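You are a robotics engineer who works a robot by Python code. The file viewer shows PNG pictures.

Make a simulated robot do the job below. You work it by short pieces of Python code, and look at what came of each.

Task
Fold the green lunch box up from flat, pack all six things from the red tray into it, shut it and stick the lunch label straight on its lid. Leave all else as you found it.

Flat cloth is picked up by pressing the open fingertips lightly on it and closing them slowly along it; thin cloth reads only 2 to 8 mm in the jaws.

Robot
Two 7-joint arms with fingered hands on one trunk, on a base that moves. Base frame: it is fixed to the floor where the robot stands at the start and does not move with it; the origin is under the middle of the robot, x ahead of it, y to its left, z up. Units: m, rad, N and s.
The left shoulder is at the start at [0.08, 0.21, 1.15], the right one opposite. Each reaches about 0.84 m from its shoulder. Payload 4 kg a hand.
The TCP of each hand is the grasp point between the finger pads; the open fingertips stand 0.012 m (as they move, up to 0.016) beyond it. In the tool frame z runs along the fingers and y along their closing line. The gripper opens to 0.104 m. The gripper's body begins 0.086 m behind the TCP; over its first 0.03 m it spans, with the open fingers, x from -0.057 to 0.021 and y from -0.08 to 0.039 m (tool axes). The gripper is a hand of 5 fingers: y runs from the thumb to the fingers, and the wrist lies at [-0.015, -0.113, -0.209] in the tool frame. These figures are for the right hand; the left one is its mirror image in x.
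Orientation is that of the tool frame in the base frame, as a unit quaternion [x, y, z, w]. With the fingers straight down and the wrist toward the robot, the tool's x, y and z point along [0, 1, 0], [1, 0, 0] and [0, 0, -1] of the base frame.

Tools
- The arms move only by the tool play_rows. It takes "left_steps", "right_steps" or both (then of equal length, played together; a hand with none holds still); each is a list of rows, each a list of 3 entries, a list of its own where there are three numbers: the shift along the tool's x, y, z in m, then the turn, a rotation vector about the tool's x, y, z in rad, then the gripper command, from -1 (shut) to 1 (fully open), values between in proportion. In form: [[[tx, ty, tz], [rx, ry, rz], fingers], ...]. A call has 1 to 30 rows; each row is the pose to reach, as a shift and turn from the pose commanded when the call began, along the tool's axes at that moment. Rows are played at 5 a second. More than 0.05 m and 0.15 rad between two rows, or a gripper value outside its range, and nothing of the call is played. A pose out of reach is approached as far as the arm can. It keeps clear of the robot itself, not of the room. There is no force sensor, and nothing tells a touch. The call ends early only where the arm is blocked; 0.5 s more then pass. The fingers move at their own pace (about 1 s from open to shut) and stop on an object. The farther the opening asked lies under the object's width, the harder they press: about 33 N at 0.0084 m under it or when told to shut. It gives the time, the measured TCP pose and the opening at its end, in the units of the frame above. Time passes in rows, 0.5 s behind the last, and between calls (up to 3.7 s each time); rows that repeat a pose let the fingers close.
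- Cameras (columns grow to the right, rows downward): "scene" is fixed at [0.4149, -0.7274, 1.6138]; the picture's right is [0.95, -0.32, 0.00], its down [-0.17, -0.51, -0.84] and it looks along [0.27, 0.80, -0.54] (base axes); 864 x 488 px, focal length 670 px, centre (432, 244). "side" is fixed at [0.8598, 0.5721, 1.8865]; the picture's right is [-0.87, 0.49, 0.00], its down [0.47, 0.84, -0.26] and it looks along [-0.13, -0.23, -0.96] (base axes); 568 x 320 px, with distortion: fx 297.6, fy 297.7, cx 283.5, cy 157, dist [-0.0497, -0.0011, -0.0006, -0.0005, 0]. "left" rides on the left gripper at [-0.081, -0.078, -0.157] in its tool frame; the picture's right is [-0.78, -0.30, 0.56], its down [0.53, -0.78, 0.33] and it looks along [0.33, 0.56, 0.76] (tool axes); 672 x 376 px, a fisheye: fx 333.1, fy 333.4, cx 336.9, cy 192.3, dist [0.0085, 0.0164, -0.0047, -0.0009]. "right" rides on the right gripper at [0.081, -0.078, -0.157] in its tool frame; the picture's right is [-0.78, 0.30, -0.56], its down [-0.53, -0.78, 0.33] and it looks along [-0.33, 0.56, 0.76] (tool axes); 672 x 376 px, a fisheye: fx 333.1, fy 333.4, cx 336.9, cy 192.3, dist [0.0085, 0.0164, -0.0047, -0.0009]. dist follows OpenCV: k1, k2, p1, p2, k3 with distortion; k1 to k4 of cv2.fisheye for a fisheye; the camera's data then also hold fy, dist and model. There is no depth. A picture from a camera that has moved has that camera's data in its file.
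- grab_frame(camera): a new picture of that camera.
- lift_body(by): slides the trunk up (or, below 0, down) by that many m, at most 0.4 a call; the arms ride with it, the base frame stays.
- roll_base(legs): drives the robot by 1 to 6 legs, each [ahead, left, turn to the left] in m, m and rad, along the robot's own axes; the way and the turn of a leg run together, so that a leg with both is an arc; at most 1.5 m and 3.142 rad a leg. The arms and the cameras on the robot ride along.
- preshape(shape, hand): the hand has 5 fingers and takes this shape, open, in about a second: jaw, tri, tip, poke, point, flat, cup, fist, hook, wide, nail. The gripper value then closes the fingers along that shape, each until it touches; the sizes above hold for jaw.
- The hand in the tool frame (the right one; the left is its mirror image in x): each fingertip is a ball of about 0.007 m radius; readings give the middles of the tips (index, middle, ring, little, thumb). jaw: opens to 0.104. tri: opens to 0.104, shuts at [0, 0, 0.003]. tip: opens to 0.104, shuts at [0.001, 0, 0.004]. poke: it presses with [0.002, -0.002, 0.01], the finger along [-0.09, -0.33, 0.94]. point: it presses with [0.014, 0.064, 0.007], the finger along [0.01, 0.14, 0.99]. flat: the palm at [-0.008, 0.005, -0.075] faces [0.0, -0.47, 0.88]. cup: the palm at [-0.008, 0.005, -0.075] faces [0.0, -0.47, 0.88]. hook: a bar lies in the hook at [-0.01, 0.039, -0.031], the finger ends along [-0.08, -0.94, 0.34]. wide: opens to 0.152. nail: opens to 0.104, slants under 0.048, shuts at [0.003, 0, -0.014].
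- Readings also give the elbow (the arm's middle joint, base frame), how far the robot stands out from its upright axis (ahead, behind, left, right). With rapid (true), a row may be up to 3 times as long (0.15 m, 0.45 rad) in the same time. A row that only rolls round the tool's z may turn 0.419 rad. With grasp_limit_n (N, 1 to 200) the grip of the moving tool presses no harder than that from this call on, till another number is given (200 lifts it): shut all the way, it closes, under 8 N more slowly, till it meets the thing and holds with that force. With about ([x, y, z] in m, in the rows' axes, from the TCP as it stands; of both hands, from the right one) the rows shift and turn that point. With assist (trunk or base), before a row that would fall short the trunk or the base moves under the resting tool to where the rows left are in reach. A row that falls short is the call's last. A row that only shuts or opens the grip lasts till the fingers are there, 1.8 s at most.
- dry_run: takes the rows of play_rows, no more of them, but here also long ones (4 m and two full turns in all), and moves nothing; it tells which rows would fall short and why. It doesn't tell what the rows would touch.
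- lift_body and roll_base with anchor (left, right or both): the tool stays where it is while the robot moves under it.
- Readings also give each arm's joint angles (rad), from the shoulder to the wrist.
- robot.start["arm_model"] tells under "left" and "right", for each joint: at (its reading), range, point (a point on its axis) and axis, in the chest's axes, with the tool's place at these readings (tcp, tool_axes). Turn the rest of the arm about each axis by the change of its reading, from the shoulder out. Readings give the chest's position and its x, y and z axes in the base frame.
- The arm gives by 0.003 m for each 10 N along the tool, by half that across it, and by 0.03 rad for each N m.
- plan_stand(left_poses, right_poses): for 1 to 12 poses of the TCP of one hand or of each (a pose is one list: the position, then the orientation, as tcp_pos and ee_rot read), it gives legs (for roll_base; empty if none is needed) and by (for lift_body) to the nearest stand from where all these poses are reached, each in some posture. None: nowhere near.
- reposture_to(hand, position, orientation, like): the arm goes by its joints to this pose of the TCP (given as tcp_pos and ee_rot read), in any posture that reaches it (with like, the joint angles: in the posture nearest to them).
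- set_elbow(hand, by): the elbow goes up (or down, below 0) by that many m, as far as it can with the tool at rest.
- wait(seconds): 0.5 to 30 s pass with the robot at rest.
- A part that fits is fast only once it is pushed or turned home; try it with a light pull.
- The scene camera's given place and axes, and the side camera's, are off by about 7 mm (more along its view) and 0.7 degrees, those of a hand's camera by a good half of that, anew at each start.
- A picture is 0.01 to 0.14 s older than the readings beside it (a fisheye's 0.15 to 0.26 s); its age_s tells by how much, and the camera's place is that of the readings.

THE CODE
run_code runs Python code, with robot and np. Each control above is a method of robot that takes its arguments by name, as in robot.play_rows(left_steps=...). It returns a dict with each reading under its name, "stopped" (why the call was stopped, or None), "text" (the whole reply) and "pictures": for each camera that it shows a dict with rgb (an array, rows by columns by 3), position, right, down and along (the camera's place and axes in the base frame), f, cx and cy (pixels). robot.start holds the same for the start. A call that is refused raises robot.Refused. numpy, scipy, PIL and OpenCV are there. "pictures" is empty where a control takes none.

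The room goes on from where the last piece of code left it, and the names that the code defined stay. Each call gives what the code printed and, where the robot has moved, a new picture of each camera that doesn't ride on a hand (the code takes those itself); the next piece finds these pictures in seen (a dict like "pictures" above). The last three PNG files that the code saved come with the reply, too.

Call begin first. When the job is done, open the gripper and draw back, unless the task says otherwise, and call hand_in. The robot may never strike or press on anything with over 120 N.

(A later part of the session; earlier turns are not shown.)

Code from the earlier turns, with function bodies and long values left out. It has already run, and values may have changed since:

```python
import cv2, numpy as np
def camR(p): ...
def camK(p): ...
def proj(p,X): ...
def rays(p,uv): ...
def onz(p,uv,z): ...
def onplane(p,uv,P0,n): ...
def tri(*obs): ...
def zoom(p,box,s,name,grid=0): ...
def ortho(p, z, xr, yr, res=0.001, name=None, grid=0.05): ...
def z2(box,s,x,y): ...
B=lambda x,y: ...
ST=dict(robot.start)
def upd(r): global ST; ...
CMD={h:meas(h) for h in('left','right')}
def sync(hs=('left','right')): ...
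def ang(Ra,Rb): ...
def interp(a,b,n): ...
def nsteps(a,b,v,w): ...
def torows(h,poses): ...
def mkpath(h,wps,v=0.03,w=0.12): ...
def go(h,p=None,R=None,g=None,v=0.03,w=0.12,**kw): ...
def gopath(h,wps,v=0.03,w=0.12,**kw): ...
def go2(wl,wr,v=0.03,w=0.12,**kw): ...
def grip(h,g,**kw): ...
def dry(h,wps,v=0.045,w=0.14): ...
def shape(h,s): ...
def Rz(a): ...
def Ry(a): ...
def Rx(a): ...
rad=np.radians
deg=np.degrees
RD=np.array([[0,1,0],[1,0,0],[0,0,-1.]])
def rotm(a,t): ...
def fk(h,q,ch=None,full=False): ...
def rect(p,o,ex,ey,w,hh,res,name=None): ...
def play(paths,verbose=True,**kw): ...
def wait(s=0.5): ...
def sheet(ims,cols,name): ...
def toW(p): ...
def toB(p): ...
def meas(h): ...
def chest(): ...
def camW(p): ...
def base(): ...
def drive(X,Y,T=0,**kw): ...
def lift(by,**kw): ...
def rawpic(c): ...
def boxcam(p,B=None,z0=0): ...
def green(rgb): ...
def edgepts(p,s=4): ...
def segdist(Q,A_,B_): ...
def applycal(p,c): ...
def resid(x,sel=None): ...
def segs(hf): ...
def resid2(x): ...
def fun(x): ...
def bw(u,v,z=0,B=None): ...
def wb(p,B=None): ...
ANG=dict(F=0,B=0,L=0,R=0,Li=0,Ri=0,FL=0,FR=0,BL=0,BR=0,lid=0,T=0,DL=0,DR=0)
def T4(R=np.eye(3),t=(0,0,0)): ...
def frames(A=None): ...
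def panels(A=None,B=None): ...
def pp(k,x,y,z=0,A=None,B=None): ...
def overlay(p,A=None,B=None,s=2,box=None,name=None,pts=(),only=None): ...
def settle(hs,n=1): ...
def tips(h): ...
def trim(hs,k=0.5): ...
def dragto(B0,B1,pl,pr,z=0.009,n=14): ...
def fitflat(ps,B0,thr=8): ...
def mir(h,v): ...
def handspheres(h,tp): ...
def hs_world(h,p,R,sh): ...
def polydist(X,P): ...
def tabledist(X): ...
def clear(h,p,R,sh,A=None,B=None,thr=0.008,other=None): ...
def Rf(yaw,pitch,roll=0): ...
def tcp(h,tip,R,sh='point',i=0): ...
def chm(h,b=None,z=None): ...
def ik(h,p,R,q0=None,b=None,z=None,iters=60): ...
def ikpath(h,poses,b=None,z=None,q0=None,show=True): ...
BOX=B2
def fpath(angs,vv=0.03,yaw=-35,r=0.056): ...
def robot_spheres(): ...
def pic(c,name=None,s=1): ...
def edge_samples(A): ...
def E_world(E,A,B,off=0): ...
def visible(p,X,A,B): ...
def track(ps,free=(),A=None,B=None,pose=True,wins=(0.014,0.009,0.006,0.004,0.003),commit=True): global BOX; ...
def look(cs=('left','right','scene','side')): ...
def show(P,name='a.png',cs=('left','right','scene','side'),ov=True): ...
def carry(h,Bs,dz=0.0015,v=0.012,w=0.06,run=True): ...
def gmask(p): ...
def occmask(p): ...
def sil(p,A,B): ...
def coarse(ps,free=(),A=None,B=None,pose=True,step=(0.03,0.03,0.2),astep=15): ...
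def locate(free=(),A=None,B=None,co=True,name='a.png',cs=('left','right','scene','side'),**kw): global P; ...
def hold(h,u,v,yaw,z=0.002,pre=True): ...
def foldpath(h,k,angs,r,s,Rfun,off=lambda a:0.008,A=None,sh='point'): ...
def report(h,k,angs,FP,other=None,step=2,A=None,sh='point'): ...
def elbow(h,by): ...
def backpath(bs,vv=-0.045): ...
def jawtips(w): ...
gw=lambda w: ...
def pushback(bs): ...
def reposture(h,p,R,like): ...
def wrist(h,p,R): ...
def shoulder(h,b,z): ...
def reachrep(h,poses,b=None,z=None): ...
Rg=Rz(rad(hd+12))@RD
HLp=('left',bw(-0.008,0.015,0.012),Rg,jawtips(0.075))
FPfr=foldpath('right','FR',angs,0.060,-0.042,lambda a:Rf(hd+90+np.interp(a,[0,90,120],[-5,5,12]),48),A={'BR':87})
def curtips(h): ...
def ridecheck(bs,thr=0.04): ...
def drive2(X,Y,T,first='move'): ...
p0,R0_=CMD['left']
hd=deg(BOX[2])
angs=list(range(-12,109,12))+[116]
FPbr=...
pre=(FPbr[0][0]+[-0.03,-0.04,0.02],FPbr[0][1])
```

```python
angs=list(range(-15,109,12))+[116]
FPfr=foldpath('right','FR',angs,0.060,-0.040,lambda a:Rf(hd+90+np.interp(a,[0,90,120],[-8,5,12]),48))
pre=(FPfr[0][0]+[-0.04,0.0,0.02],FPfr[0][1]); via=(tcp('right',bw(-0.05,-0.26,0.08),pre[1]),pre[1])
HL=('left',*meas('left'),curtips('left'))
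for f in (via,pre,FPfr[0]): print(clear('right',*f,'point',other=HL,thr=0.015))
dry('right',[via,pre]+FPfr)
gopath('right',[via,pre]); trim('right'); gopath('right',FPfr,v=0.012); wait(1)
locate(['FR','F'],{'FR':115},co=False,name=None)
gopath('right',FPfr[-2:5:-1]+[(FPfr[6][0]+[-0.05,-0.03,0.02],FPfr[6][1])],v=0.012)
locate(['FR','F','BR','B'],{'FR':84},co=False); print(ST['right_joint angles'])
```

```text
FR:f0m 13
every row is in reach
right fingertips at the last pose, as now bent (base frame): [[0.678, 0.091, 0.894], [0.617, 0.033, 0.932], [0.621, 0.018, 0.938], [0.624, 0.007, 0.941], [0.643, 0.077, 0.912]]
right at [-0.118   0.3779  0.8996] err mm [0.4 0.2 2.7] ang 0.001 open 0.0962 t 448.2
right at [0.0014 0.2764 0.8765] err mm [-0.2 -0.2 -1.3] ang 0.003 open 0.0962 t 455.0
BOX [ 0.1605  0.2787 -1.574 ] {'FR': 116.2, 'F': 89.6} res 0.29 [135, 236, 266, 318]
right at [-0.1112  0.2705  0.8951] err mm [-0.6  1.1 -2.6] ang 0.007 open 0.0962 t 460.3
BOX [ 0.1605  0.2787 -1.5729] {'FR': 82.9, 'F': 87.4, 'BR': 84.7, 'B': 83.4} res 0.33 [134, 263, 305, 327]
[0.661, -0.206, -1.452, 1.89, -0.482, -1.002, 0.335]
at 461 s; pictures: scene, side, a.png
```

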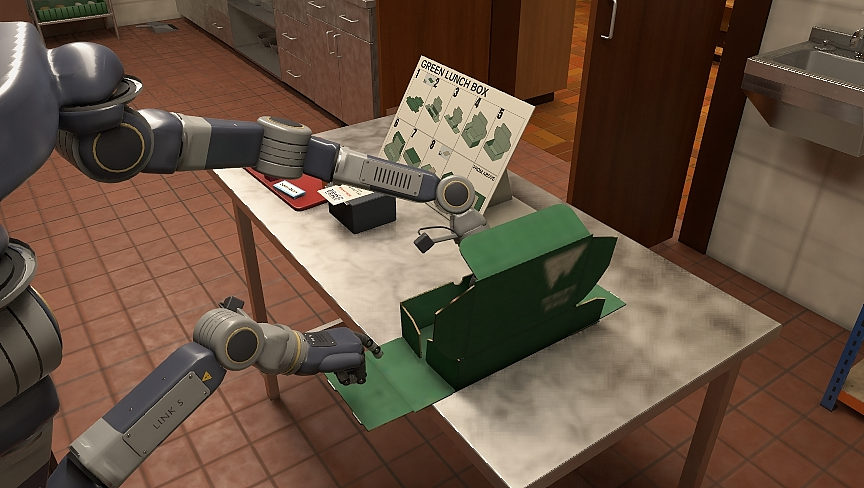

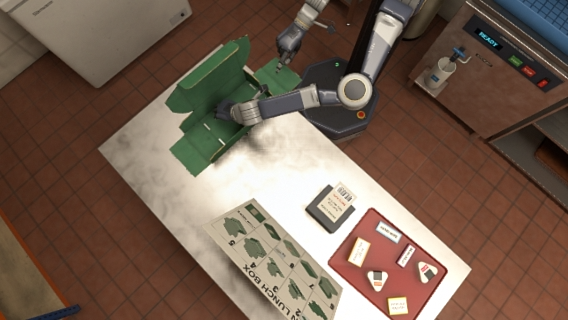

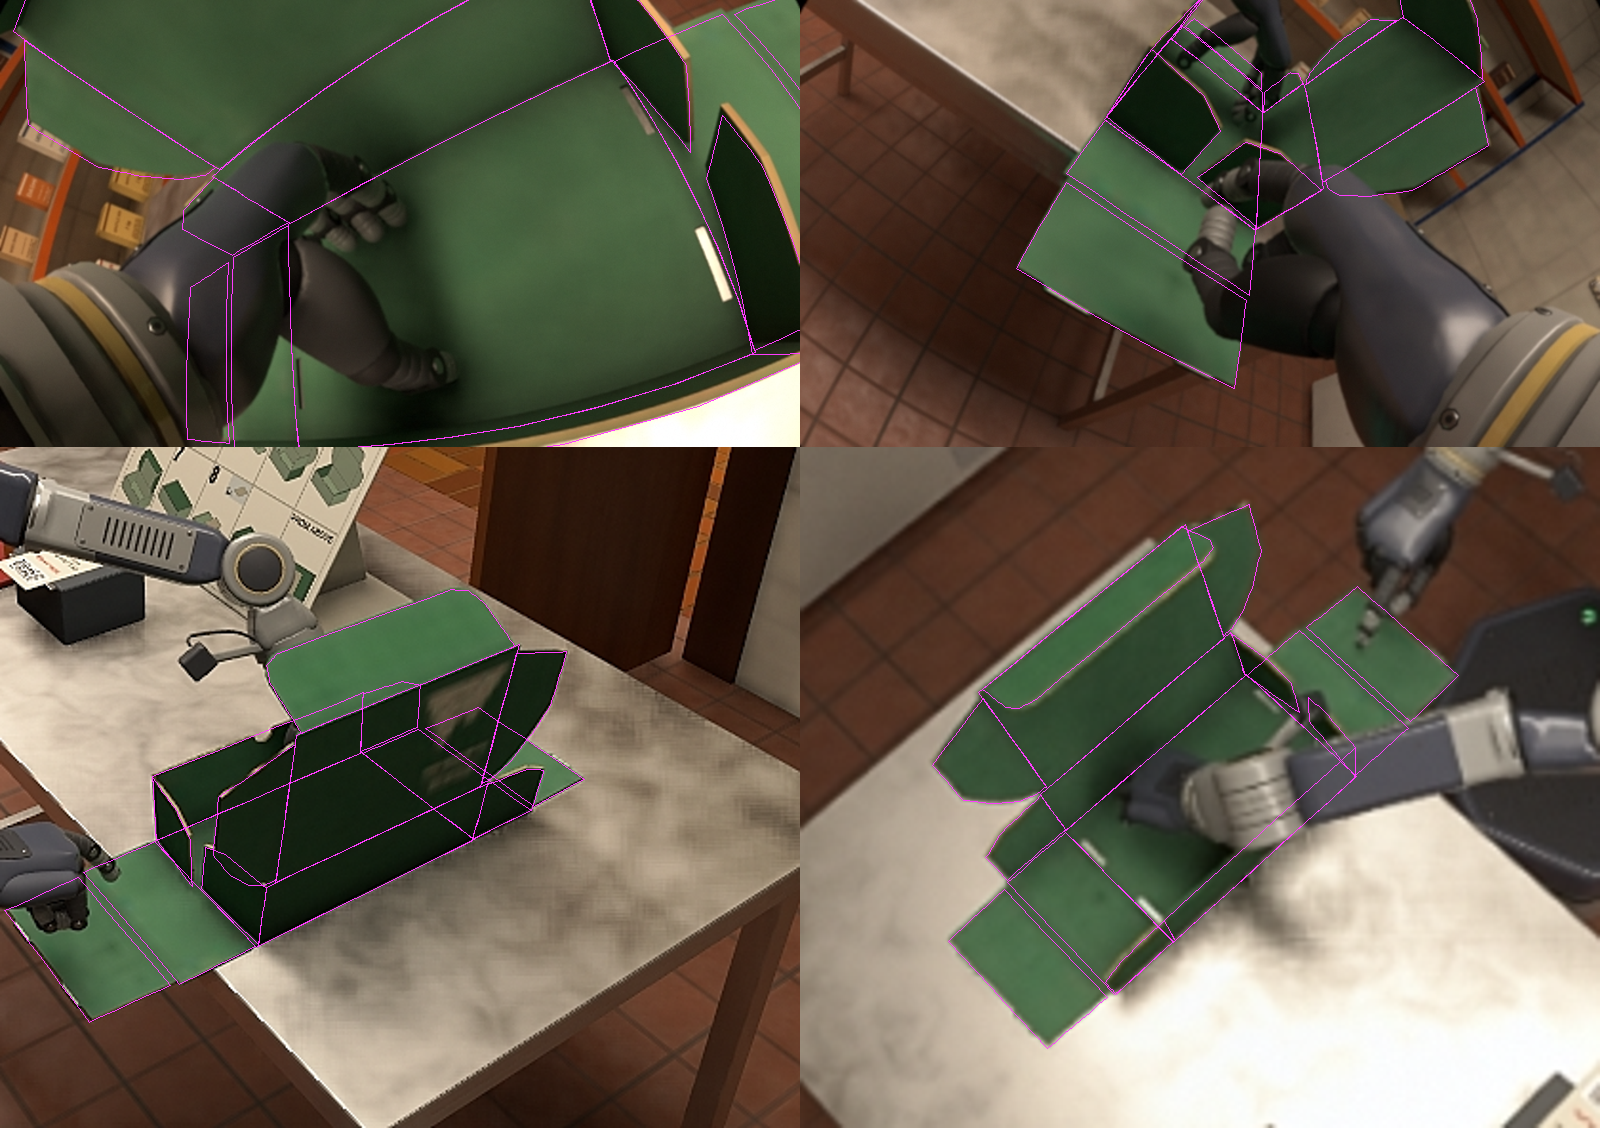

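```python
gopath('right',[(CMD['right'][0]+[-0.02,-0.10,0.02],),((-0.10,0.04,0.93),Rf(40,42))])
print(ST['right_joint angles']); elbow('right',0.12)
hd=deg(BOX[2])
def sidepath(h,s,states,yaws,pits,us,r=0.045):
    out=[];AA=[]; sg=1 if s=='R' else -1
    for (rho,phi),yw,pt,u in zip(states,yaws,pits,us):
        A={s:rho,s+'i':phi}; o=0.008+np.interp(rho,[0,40],[0.003,0])
        if rho>80: A.update({'F'+s:90,'B'+s:90})
        R=Rf(hd+sg*(90+yw),pt); out.append((tcp(h,pp(s+'i',r,sg*u,-o,A),R),R)); AA.append(A)
    return out,AA
states=[(0,0),(4,10),(10,20),(20,22),(30,22),(40,22),(50,22),(60,22),(70,22),(80,22),(90,22),(90,35),(90,50),(90,65),(90,80),(90,92),(90,104),(89,115),(88,125)]
yaws=[65,65,62,55,48,40,32,24,16,10,5,3,0,0,0,0,0,0,0]
pits=[12,12,13,15,17,20,23,26,29,32,35,42,50,58,66,72,78,82,86]
us=np.interp(np.arange(19),[0,2,10,18],[0.04,0.04,-0.015,-0.022])
FP,AA=sidepath('right','R',states,yaws,pits,us)
HL=('left',*meas('left'),curtips('left'))
for f,A in zip(FP,AA): print(A['R'],A['Ri'],wb(f[0]).round(3),clear('right',*f,'point',A,other=HL),' ||',clear(*HL,A))
reachrep('right',FP)
R=FP[0][1]; pre=bw(0.13,-0.30,-0.03)
wps=[(tcp('right',pre+[0,0,0.06],R),R),(tcp('right',pre,R),R),(FP[0][0]+[0,0,-0.018],R)]
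for f in wps: print(clear('right',*f,'point',thr=0.015))
dry('right',wps+FP);
```

```text
right at [-0.0993  0.0385  0.9289] err mm [ 0.7 -1.5 -1.1] ang 0.007 open 0.0962 t 463.2
[0.634, 0.339, -0.49, 1.607, 1.087, -1.496, -1.117]
right elbow [-0.5255 -0.1166  1.0913] [1.173, 0.97, -1.662, 1.607, 1.752, -0.803, -1.002]
0 0 [ 0.083 -0.253 -0.06 ] Ri:f0t -8  || base:f0t 0 | table:f0t 2
4 10 [ 0.083 -0.254 -0.042] Ri:f0t -7  || base:f0t 0 | table:f0t 2
10 20 [ 0.083 -0.253 -0.019] Ri:f0m -7  || base:f0t 0 | table:f0t 2
20 22 [ 0.077 -0.251  0.006] Ri:f0m -9  || base:f0t 0 | table:f0t 2
30 22 [ 0.069 -0.246  0.027] Ri:f0m -5  || base:f0t 0 | table:f0t 2
40 22 [ 0.06  -0.238  0.046] Ri:f0m -3  || base:f0t 0 | table:f0t 2
50 22 [ 0.051 -0.229  0.063] Ri:f0t 0  || base:f0t 0 | table:f0t 2
60 22 [ 0.039 -0.217  0.077] Ri:f0t 0  || base:f0t 0 | table:f0t 2
70 22 [ 0.027 -0.202  0.087] Ri:f0t 0  || base:f0t 0 | table:f0t 2
80 22 [ 0.015 -0.185  0.094] Ri:f0t 0  || base:f0t 0 | table:f0t 2
90 22 [ 0.004 -0.166  0.097] Ri:f0t 0  || base:f0t 0 | Ri:cam 7 | table:f0t 2
90 35 [ 0.001 -0.159  0.1  ] Ri:f0t 0  || base:f0t 0 | table:f0t 2
90 50 [-0.003 -0.152  0.102] Ri:f0t 0  || base:f0t 0 | table:f0t 2
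90 65 [-0.004 -0.144  0.102] Ri:f0t 0  || base:f0t 0 | table:f0t 2
90 80 [-0.004 -0.138  0.099] Ri:f0t 0  || base:f0t 0 | table:f0t 2
90 92 [-0.005 -0.134  0.096] Ri:f0t 0 | OTHER:palm 6  || base:f0t 0 | table:f0t 2
90 104 [-0.006 -0.132  0.093] Ri:f0t 0 | OTHER:palm 4  || base:f0t 0 | table:f0t 2
89 115 [-0.007 -0.133  0.089] Ri:f0t 0 | OTHER:palm 3  || base:f0t 0 | table:f0t 2
88 125 [-0.008 -0.134  0.085] Ri:f0t 0 | OTHER:palm 2  || base:f0t 0 | table:f0t 2
right shoulder-wrist 0.33..0.55 wrist ahead 0.30..0.48 left -0.21..0.13 z 0.84..1.18


Ri:f0p -7
every row is in reach
right fingertips at the last pose, as now bent (base frame): [[0.704, 0.096, 0.913], [0.67, 0.063, 0.993], [0.675, 0.049, 0.999], [0.679, 0.037, 1.003], [0.684, 0.095, 0.95]]
at 465 s; pictures: scene, side
```

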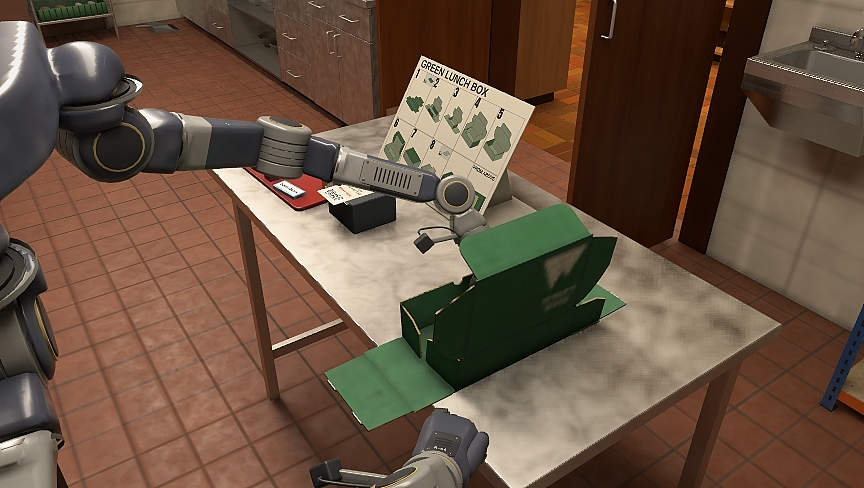

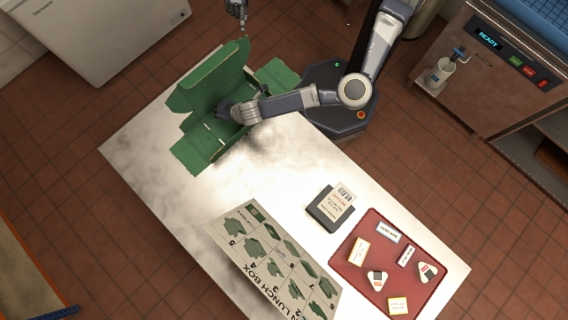

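```python
go('left',CMD['left'][0]+[0,0,0.022],v=0.012,verbose=False)
Rg=Rz(rad(hd+12))@RD
go('left',bw(-0.008,0.035,0.024),Rg,v=0.015,verbose=False); trim('left'); go('left',bw(-0.008,0.035,0.002),v=0.008)
locate(['FR','F','BR','B'],co=False,name=None); hd=deg(BOX[2])
FP,AA=sidepath('right','R',states,yaws,pits,us)
R=FP[0][1]; pre=bw(0.13,-0.30,-0.04)
gopath('right',[(tcp('right',pre+[0,0,0.06],R),R),(tcp('right',pre,R),R)]); trim('right')
gopath('right',[(FP[0][0]+[0,0,-0.03],R)]+FP[:8],v=0.015)
locate(['R','Ri'],{'R':60,'Ri':22},co=True)
```

```text
left at [0.1973 0.2845 0.8634] err mm [ 1.8 -2.1  8.9] ang 0.008 open 0.0756 t 469.2
BOX [ 0.1607  0.2793 -1.5747] {'FR': 82.8, 'F': 86.9, 'BR': 84.6, 'B': 83.3} res 0.29 [121, 258, 320, 326]
right at [-0.1424  0.1053  0.7679] err mm [ 2.1 -2.3  4. ] ang 0.01 open 0.0962 t 471.7
right at [-0.0571  0.2434  0.926 ] err mm [-1.   2.5 -3.3] ang 0.005 open 0.0001 t 477.8
coarse [ 0.157  0.279 -1.565 44.685 55.081]
BOX [ 0.1607  0.2788 -1.5721] {'R': 58.5, 'Ri': 25.0} res 0.45 [129, 145, 294, 344]
at 478 s; pictures: scene, side, a.png
```

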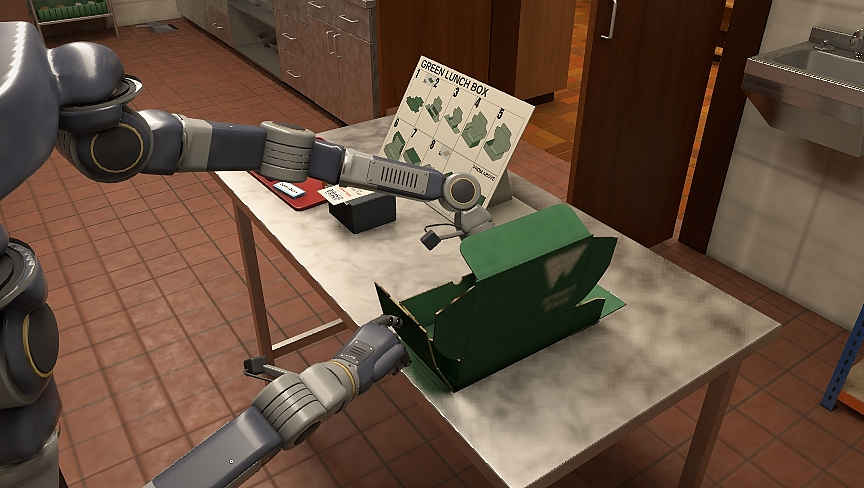

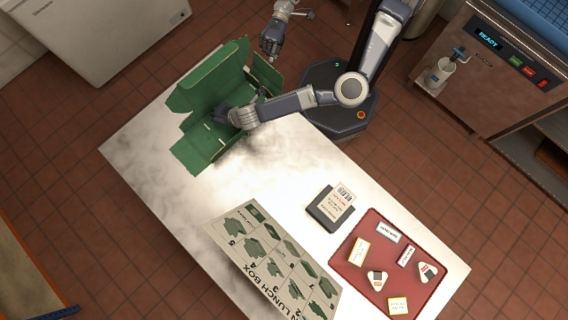

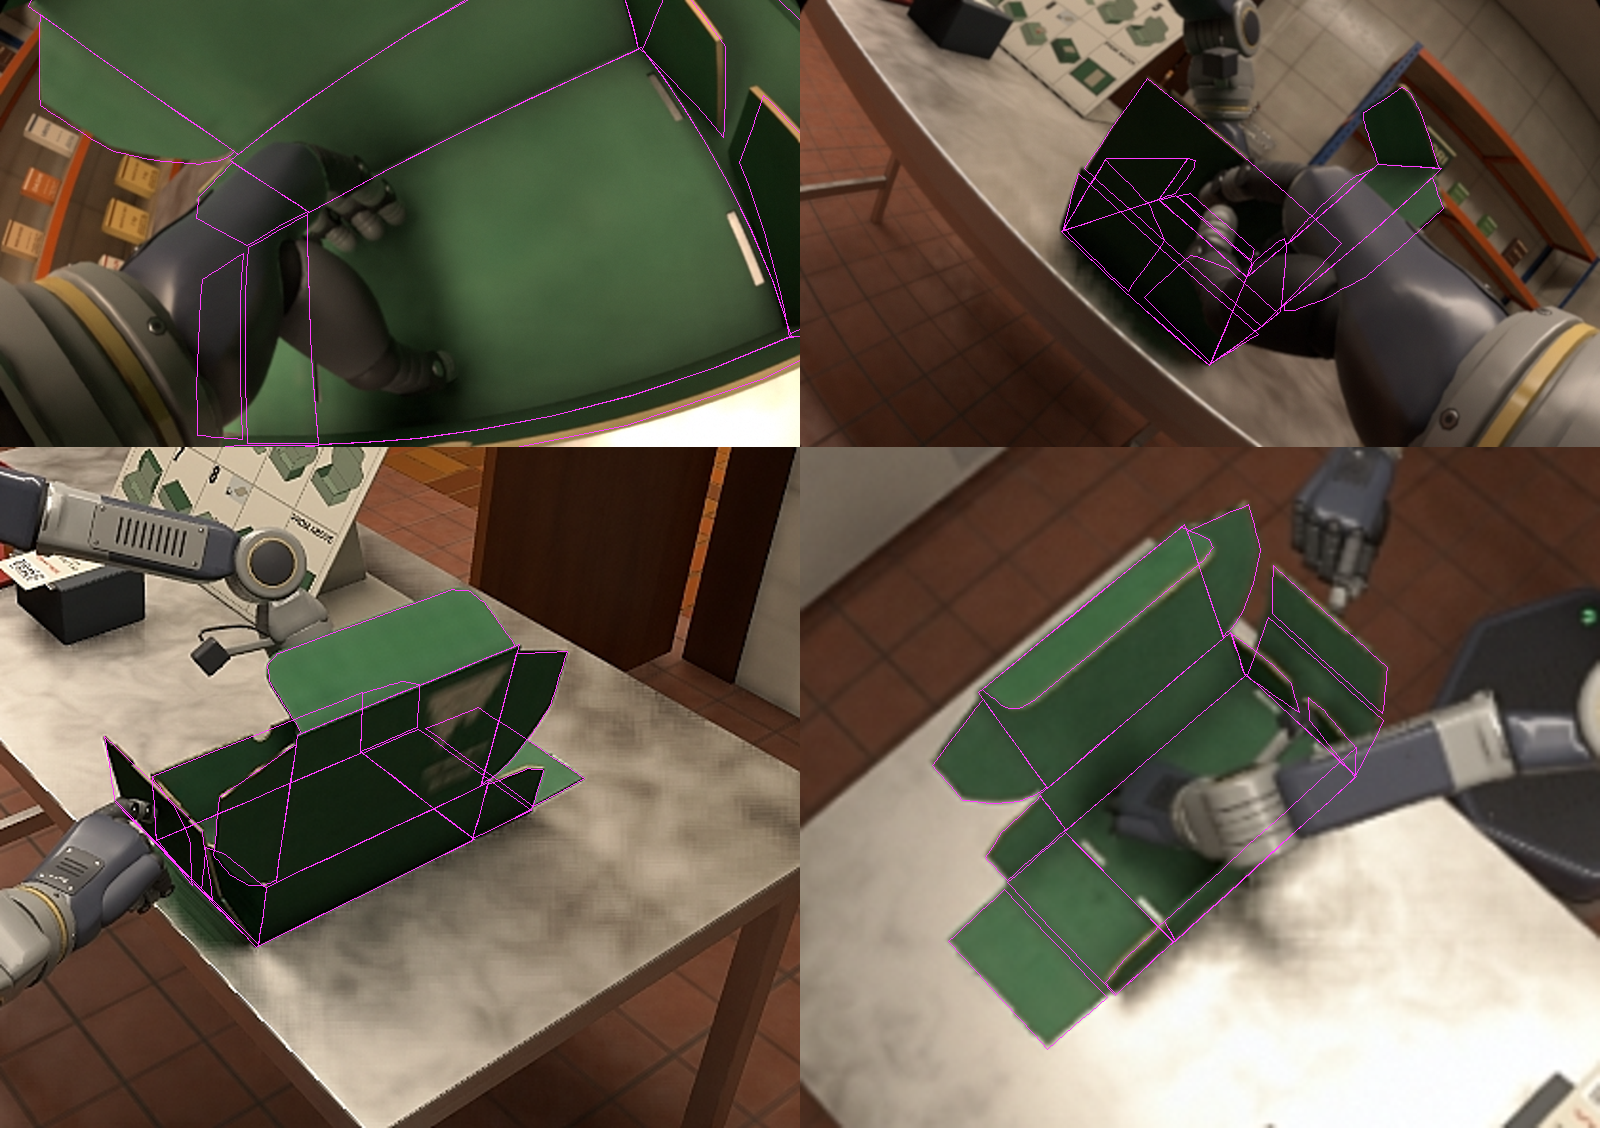

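```python
gopath('right',FP[8:13],v=0.012)
locate(['R','Ri','B','F'],{'R':90,'Ri':50,'FR':90,'BR':90},co=False)
```

```text
right at [0.0082 0.2833 0.953 ] err mm [-0.7  0.6 -1.7] ang 0.005 open 0.0959 t 480.8
BOX [ 0.1601  0.2797 -1.5663] {'R': 89.3, 'Ri': 52.6, 'B': 83.0, 'F': 86.5} res 0.41 [77, 271, 259, 299]
at 481 s; pictures: scene, side, a.png
```

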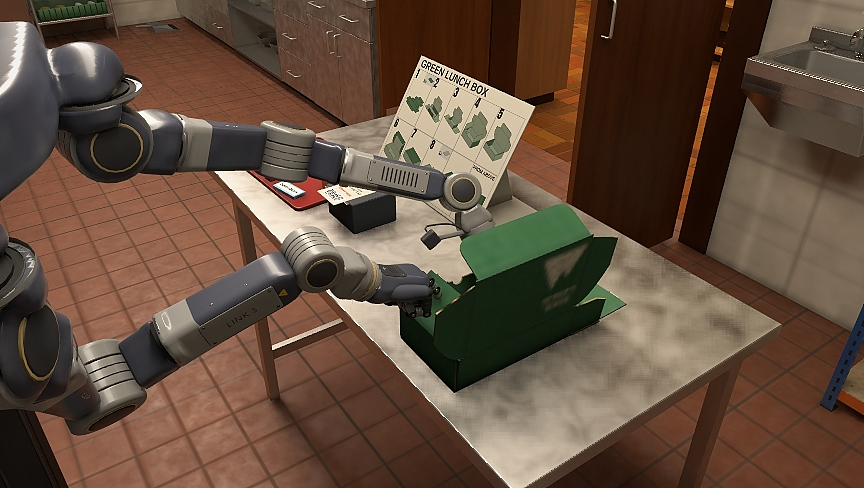

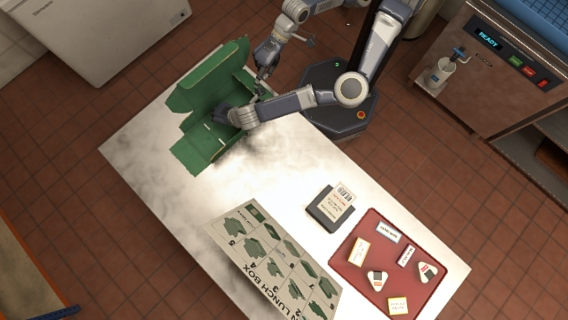

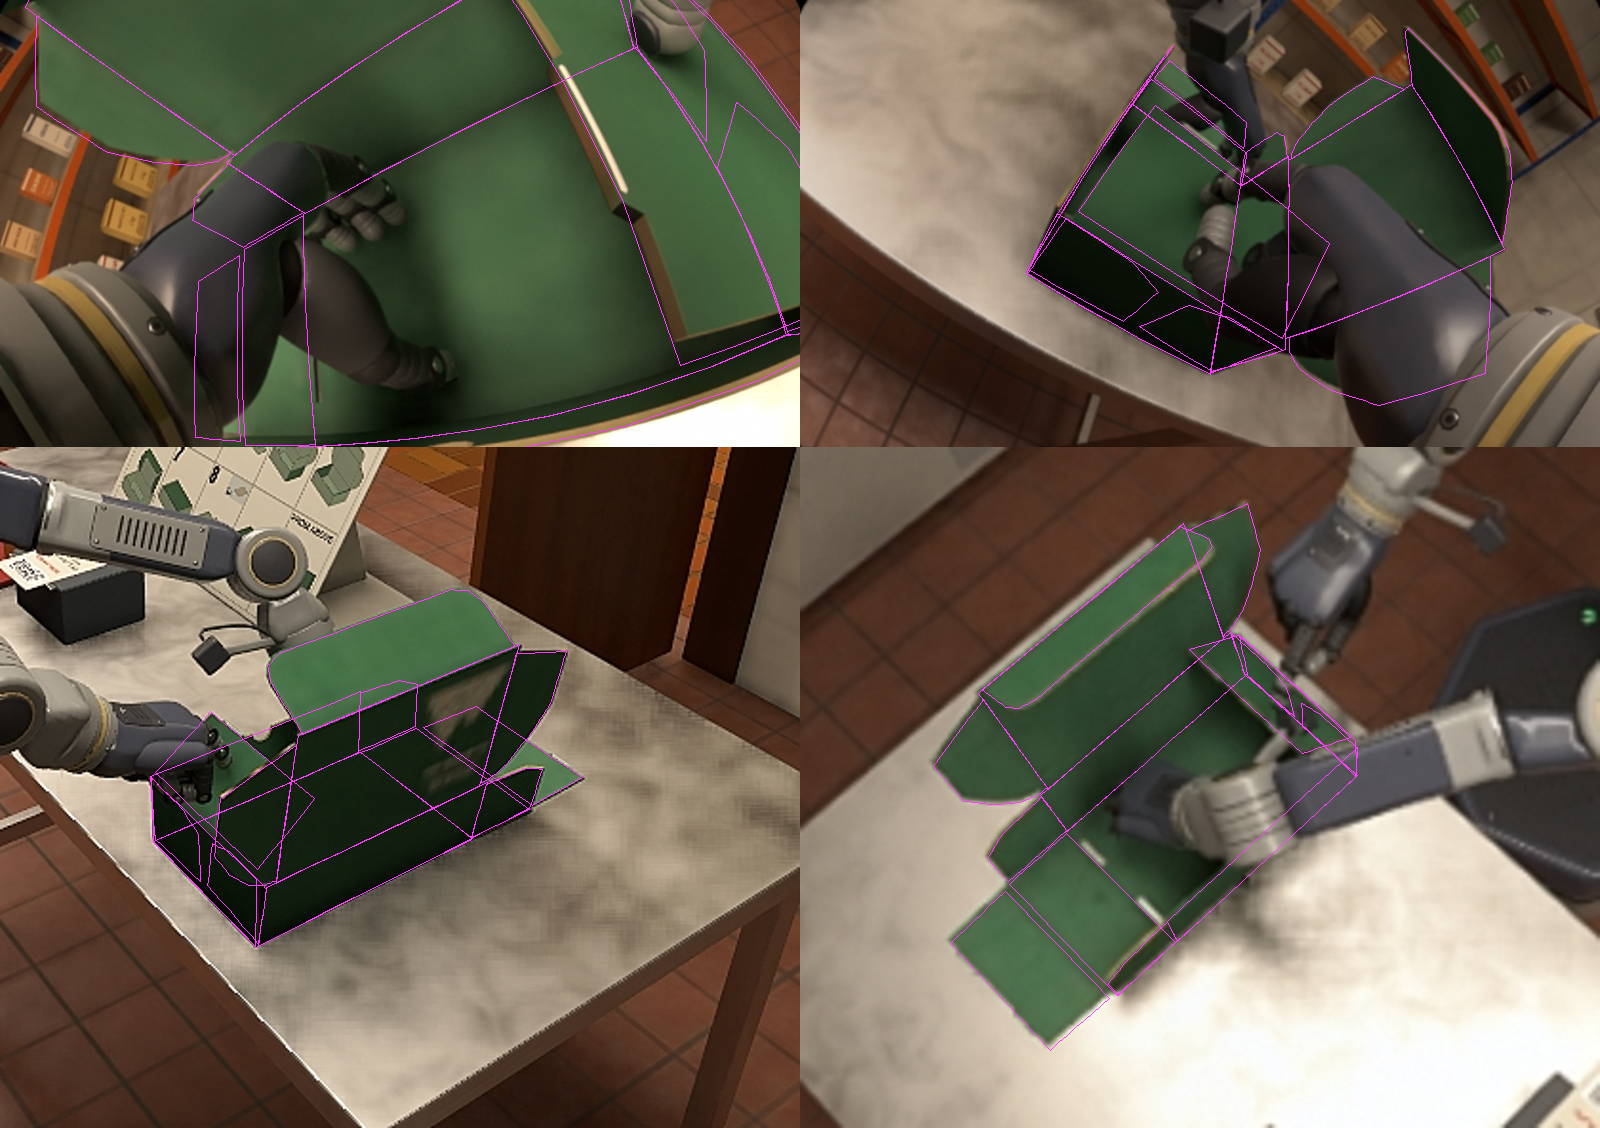

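```python
gopath('right',FP[13:16],v=0.012)
locate(['R','Ri'],{'R':90,'Ri':92},co=False,name='b.png')
gopath('right',FP[16:],v=0.010)
locate(['R','Ri'],{'R':86,'Ri':125},co=False); print(ST['right_joint angles'])
```

```text
right at [0.0266 0.2875 0.9476] err mm [ 0.1  2.3 -1.2] ang 0.006 open 0.0959 t 482.8
BOX [ 0.1603  0.2809 -1.5692] {'R': 89.1, 'Ri': 86.3} res 0.42 [80, 189, 257, 266]
!!! STOPPED: None ['right hand out of reach, approached as far as the arm can: row 1 (row 1: joint 1, 2 at its end (1 is at the shoulder); short by 0.003 m and 0.07 rad)']
Traceback (most recent call last):
  File "code63", line 4, in <module>
    gopath('right',FP[16:],v=0.010)
    ~~~~~~^^^^^^^^^^^^^^^^^^^^^^^^^
  File "code5", line 42, in gopath
    def gopath(h,wps,v=0.03,w=0.12,**kw): return play({h:mkpath(h,wps,v,w)},**kw)
                                                 ~~~~^^^^^^^^^^^^^^^^^^^^^^^^^^^^
  File "code9", line 11, in play
    print('!!! STOPPED:',r['stopped'],odd); sync(list(paths)); raise RuntimeError('move ended early')
                                                               ^^^^^^^^^^^^^^^^^^^^^^^^^^^^^^^^^^^^^^
RuntimeError: move ended early
at 484 s; pictures: scene, side, b.png
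```

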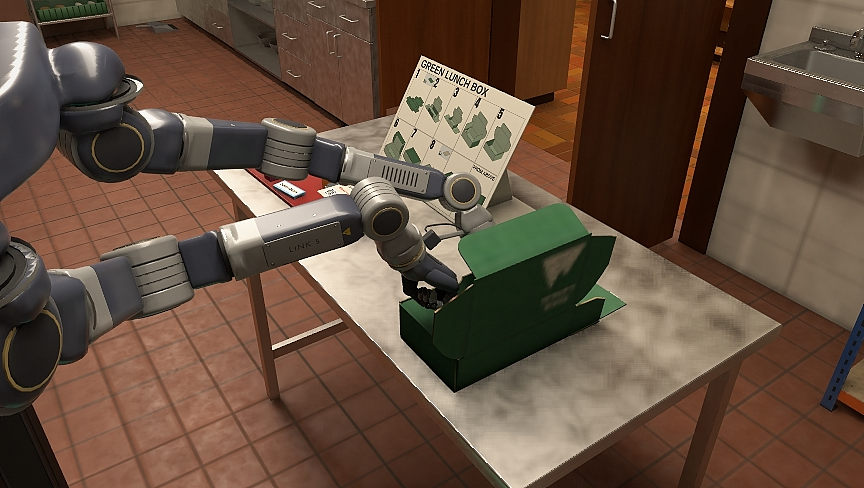

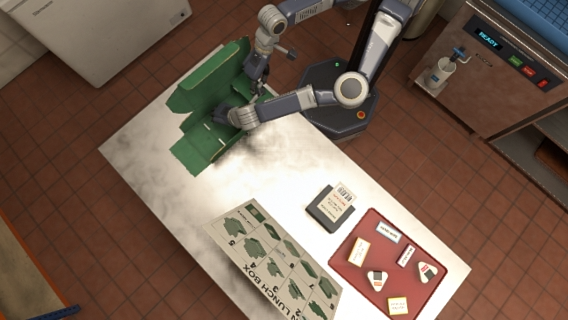

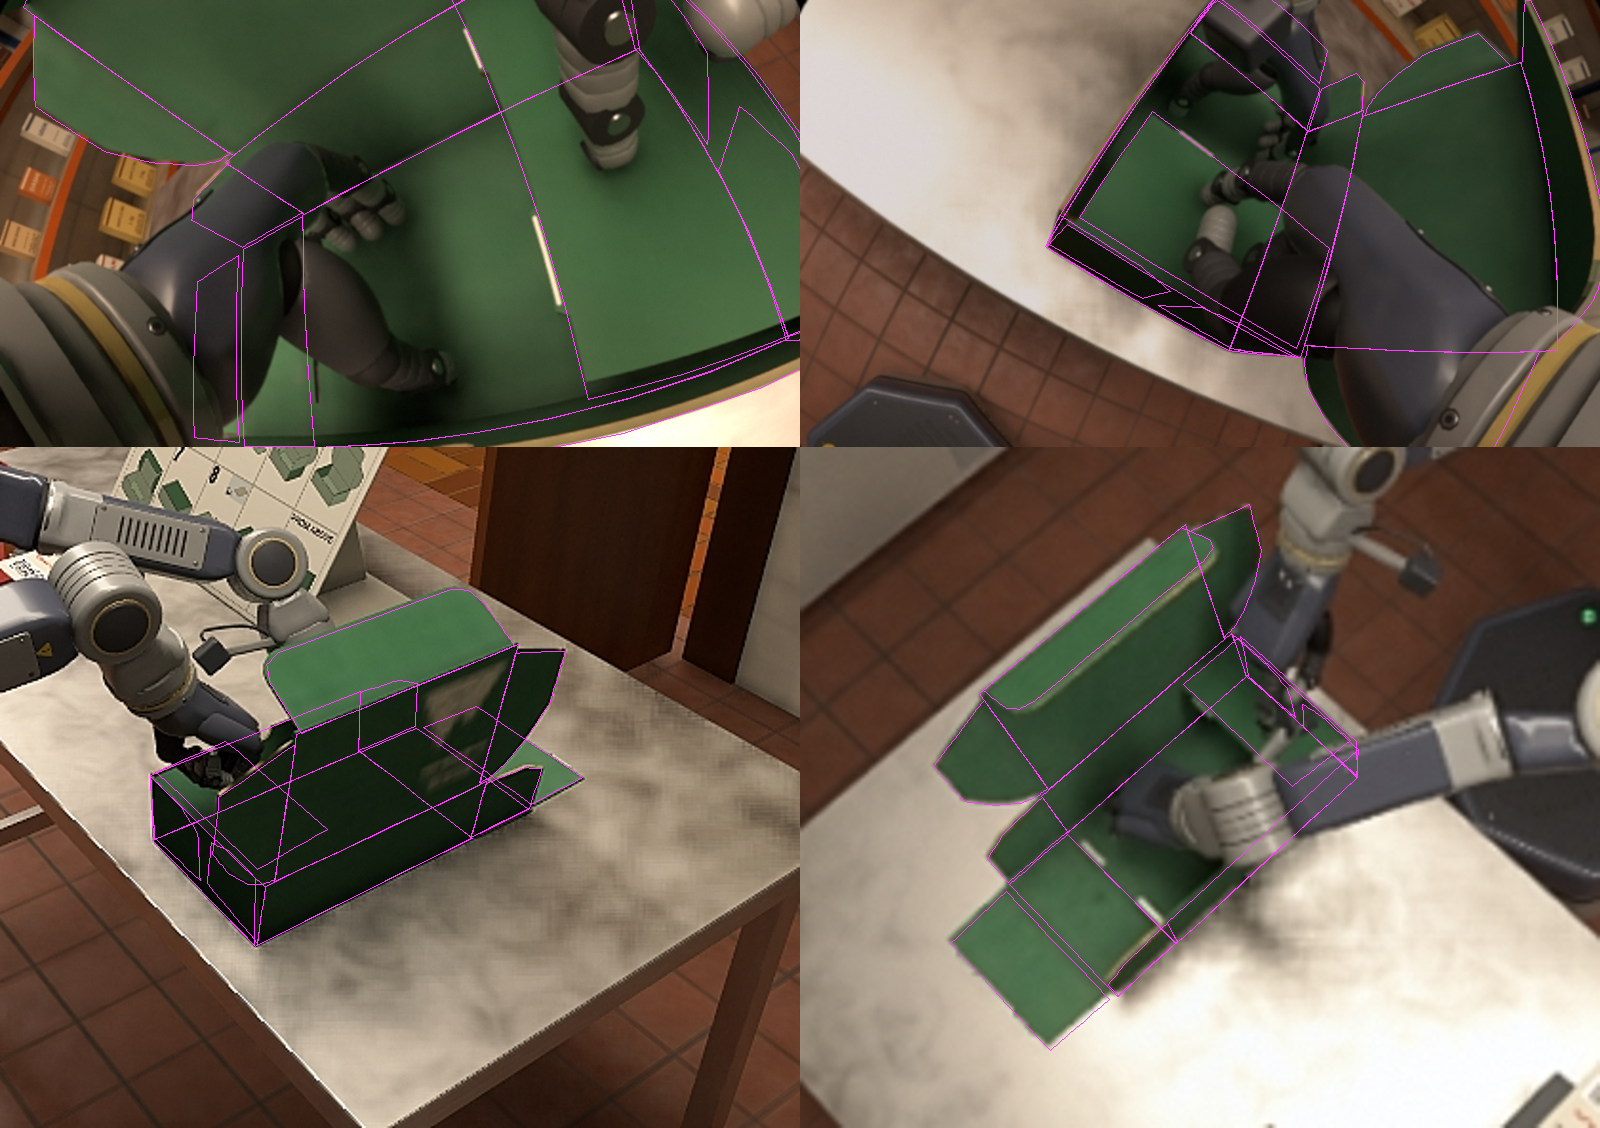

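```python
print(ST['right_joint angles'],toW(ST['right_elbow']),wb(tips('right')[0]))
locate(['R','Ri'],{'R':89,'Ri':92},co=False,name=None)
for pit in (72,76,80):
    st=[(90,100),(90,108),(89,116)]
    F2,A2=sidepath('right','R',st,[0]*3,[pit]*3,[-0.021]*3)
    print(pit,[clear('right',*f,'point',A) for f,A in zip(F2,A2)]); dry('right',F2)
```

```text
[1.855, -1.155, -1.901, 1.148, -0.969, -1.239, -0.206] [-0.3347  0.3461  1.1313] [-0.02   -0.0719  0.081 ]
BOX [ 0.1599  0.2805 -1.5676] {'R': 89.2, 'Ri': 89.9} res 0.42 [80, 186, 261, 265]
72 ['Ri:f0t 0', 'Ri:f0t 0', 'Ri:f0t 0']
every row is in reach
right fingertips at the last pose, as now bent (base frame): [[0.703, 0.098, 0.917], [0.653, 0.059, 0.986], [0.656, 0.044, 0.992], [0.659, 0.033, 0.996], [0.676, 0.093, 0.95]]
76 ['Ri:f0t 0', 'Ri:f0t 0', 'Ri:f0t 0']
right hand would fall short: row 2, 3 (row 2: joint 1, 2 at its end (1 is at the shoulder); short by 0.005 m and 0.035 rad; another posture of the arm reaches the last pose; with assist the robot looks for a place from which the rows are in reach)
right fingertips at the last pose, as now bent (base frame): [[0.703, 0.098, 0.917], [0.658, 0.06, 0.99], [0.662, 0.046, 0.996], [0.665, 0.034, 1.0], [0.678, 0.094, 0.952]]
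80 ['Ri:f0t 0', 'Ri:f0t 0', 'Ri:f0t 0']
right hand would fall short: row 1, 2, 3 (row 1: joint 1, 2 at its end (1 is at the shoulder); short by 0.005 m and 0.105 rad; another posture of the arm reaches the last pose; with assist the robot looks for a place from which the rows are in reach)
right fingertips at the last pose, as now bent (base frame): [[0.703, 0.098, 0.917], [0.663, 0.062, 0.993], [0.667, 0.047, 1.0], [0.671, 0.036, 1.004], [0.681, 0.095, 0.953]]
at 484 s; pictures: scene, side
```

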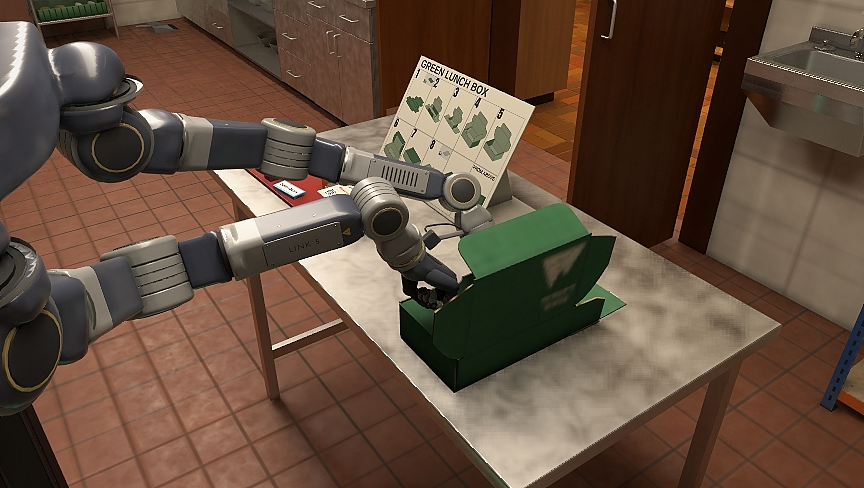

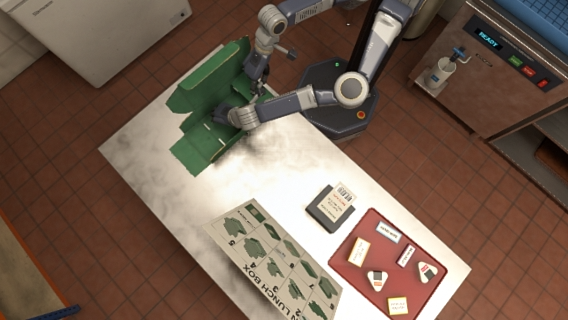

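```python
st=[(90,98),(90,106),(90,114),(89,121),(88,128)]
F2,A2=sidepath('right','R',st,[0]*5,[71]*5,[-0.021]*5,r=0.047)
print([clear('right',*f,'point',A) for f,A in zip(F2,A2)])
gopath('right',F2[:3],v=0.008)
locate(['R','Ri'],{'R':88,'Ri':113},co=False,name=None)
gopath('right',F2[3:],v=0.008); wait(1)
locate(['R','Ri'],{'R':86,'Ri':127},co=False); print(wb(tips('right')[0]))
```

```text
['Ri:f0t 0', 'Ri:f0t 0', 'Ri:f0t 0', 'Ri:f0t 0', 'Ri:f0t 0']
right at [0.0272 0.2888 0.9274] err mm [ 0.1  1.2 -1. ] ang 0.006 open 0.0 t 485.6
BOX [ 0.1599  0.2806 -1.5681] {'R': 89.5, 'Ri': 108.8} res 0.45 [82, 175, 257, 266]
right at [0.0226 0.2891 0.9183] err mm [ 1.2  1.5 -0.2] ang 0.005 open 0.0959 t 487.0
BOX [ 0.1596  0.28   -1.5665] {'R': 89.6, 'Ri': 120.4} res 0.55 [96, 164, 241, 274]
[-0.0221 -0.0746  0.0555]
at 489 s; pictures: scene, side, a.png
```

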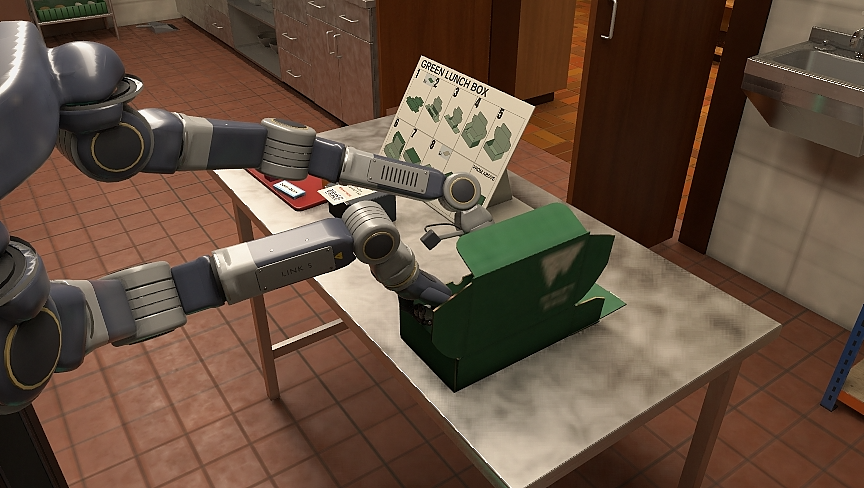

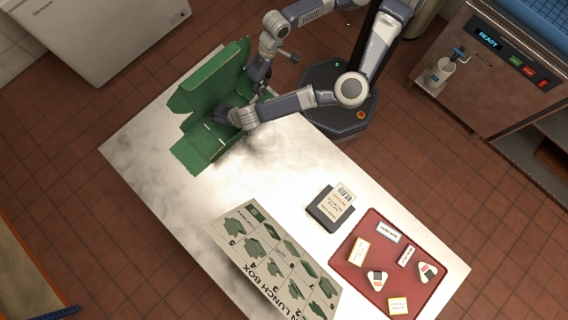

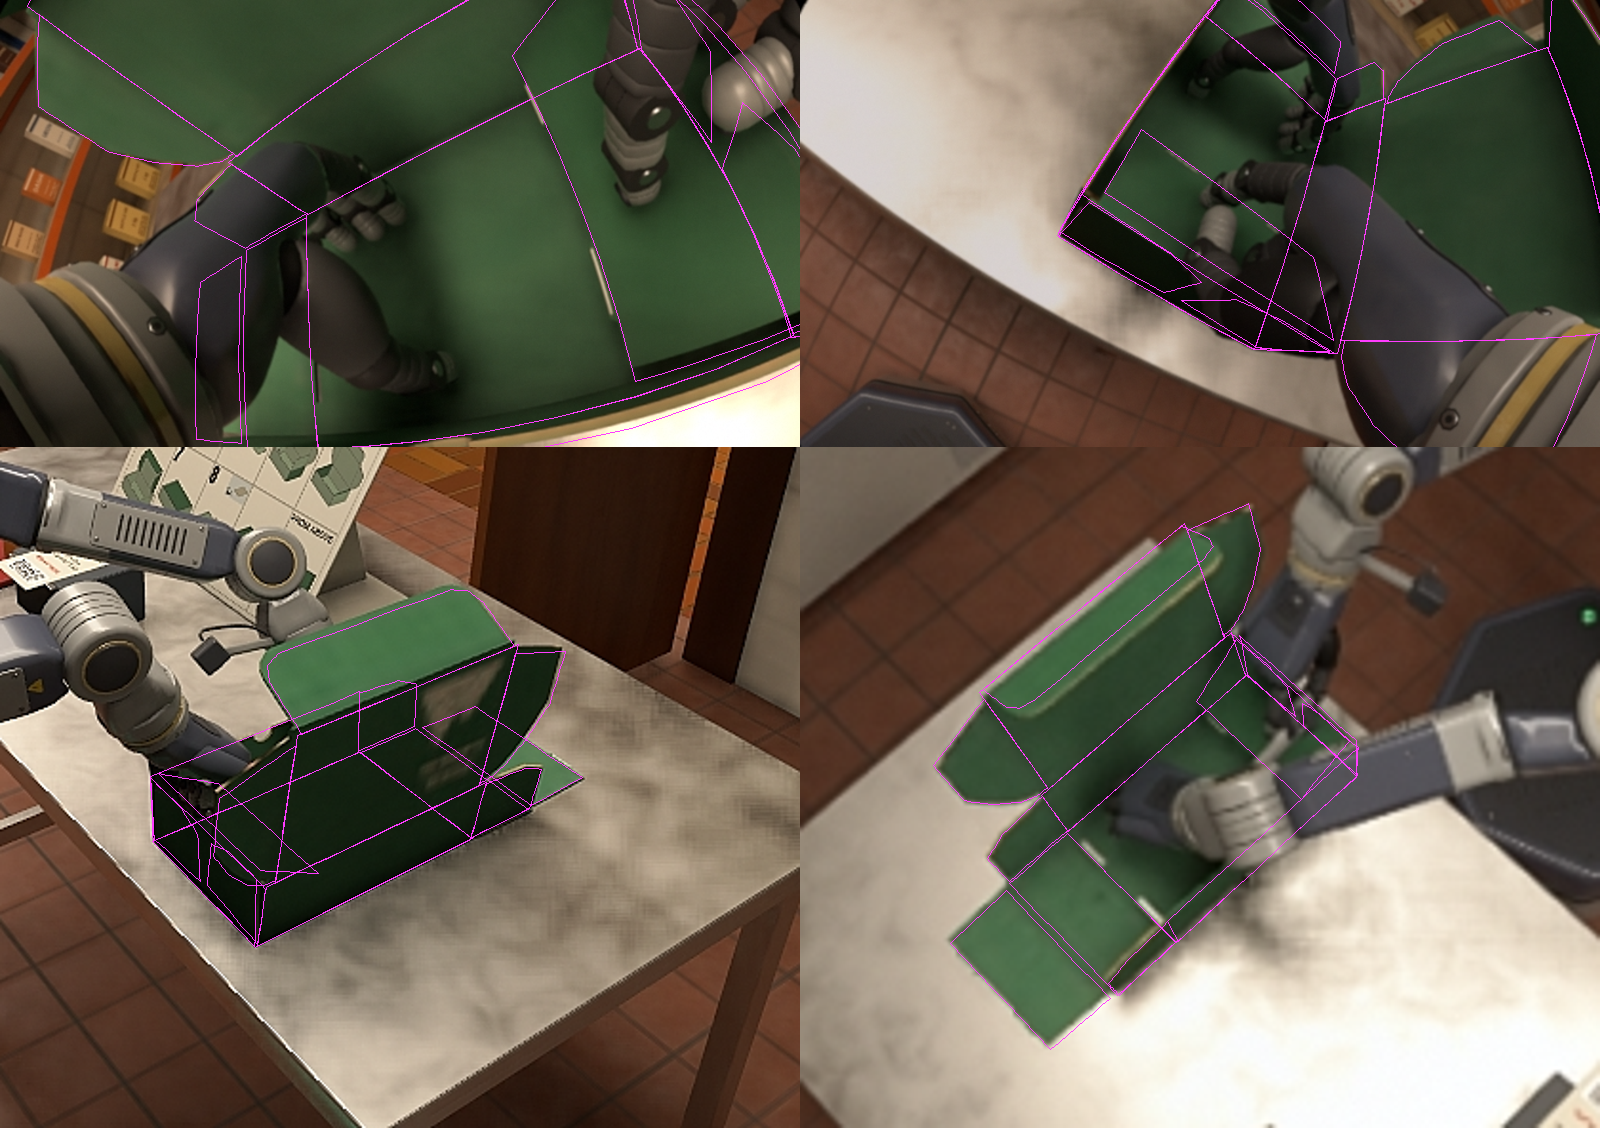

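```python
st=[(90,112),(90,98),(88,85),(84,72),(76,62),(66,56),(58,50)]
F3,A3=sidepath('right','R',st,[0]*7,[70,68,66,62,56,50,46],[-0.021]*7,r=0.047)
gopath('right',F3,v=0.01)
go('right',CMD['right'][0]+[-0.04,-0.01,0.02],v=0.015)
locate(['R','Ri','B'],{'R':65,'Ri':65,'B':85},co=True); print(ST['right_joint angles'])
```

```text
right at [-0.0584  0.2878  0.9504] err mm [-1.6  1.2 -1.5] ang 0.006 open 0.0001 t 492.9
right at [-0.0974  0.276   0.9719] err mm [-0.7 -0.6  0. ] ang 0.005 open 0.0001 t 494.2
coarse [ 0.159  0.279 -1.57  73.433 79.888 85.516]
BOX [ 0.1602  0.2794 -1.5688] {'R': 67.3, 'Ri': 83.0, 'B': 85.0} res 0.38 [117, 268, 304, 304]
[1.073, -0.489, -1.772, 1.99, -0.574, -1.11, 0.037]
at 495 s; pictures: scene, side, a.png
```

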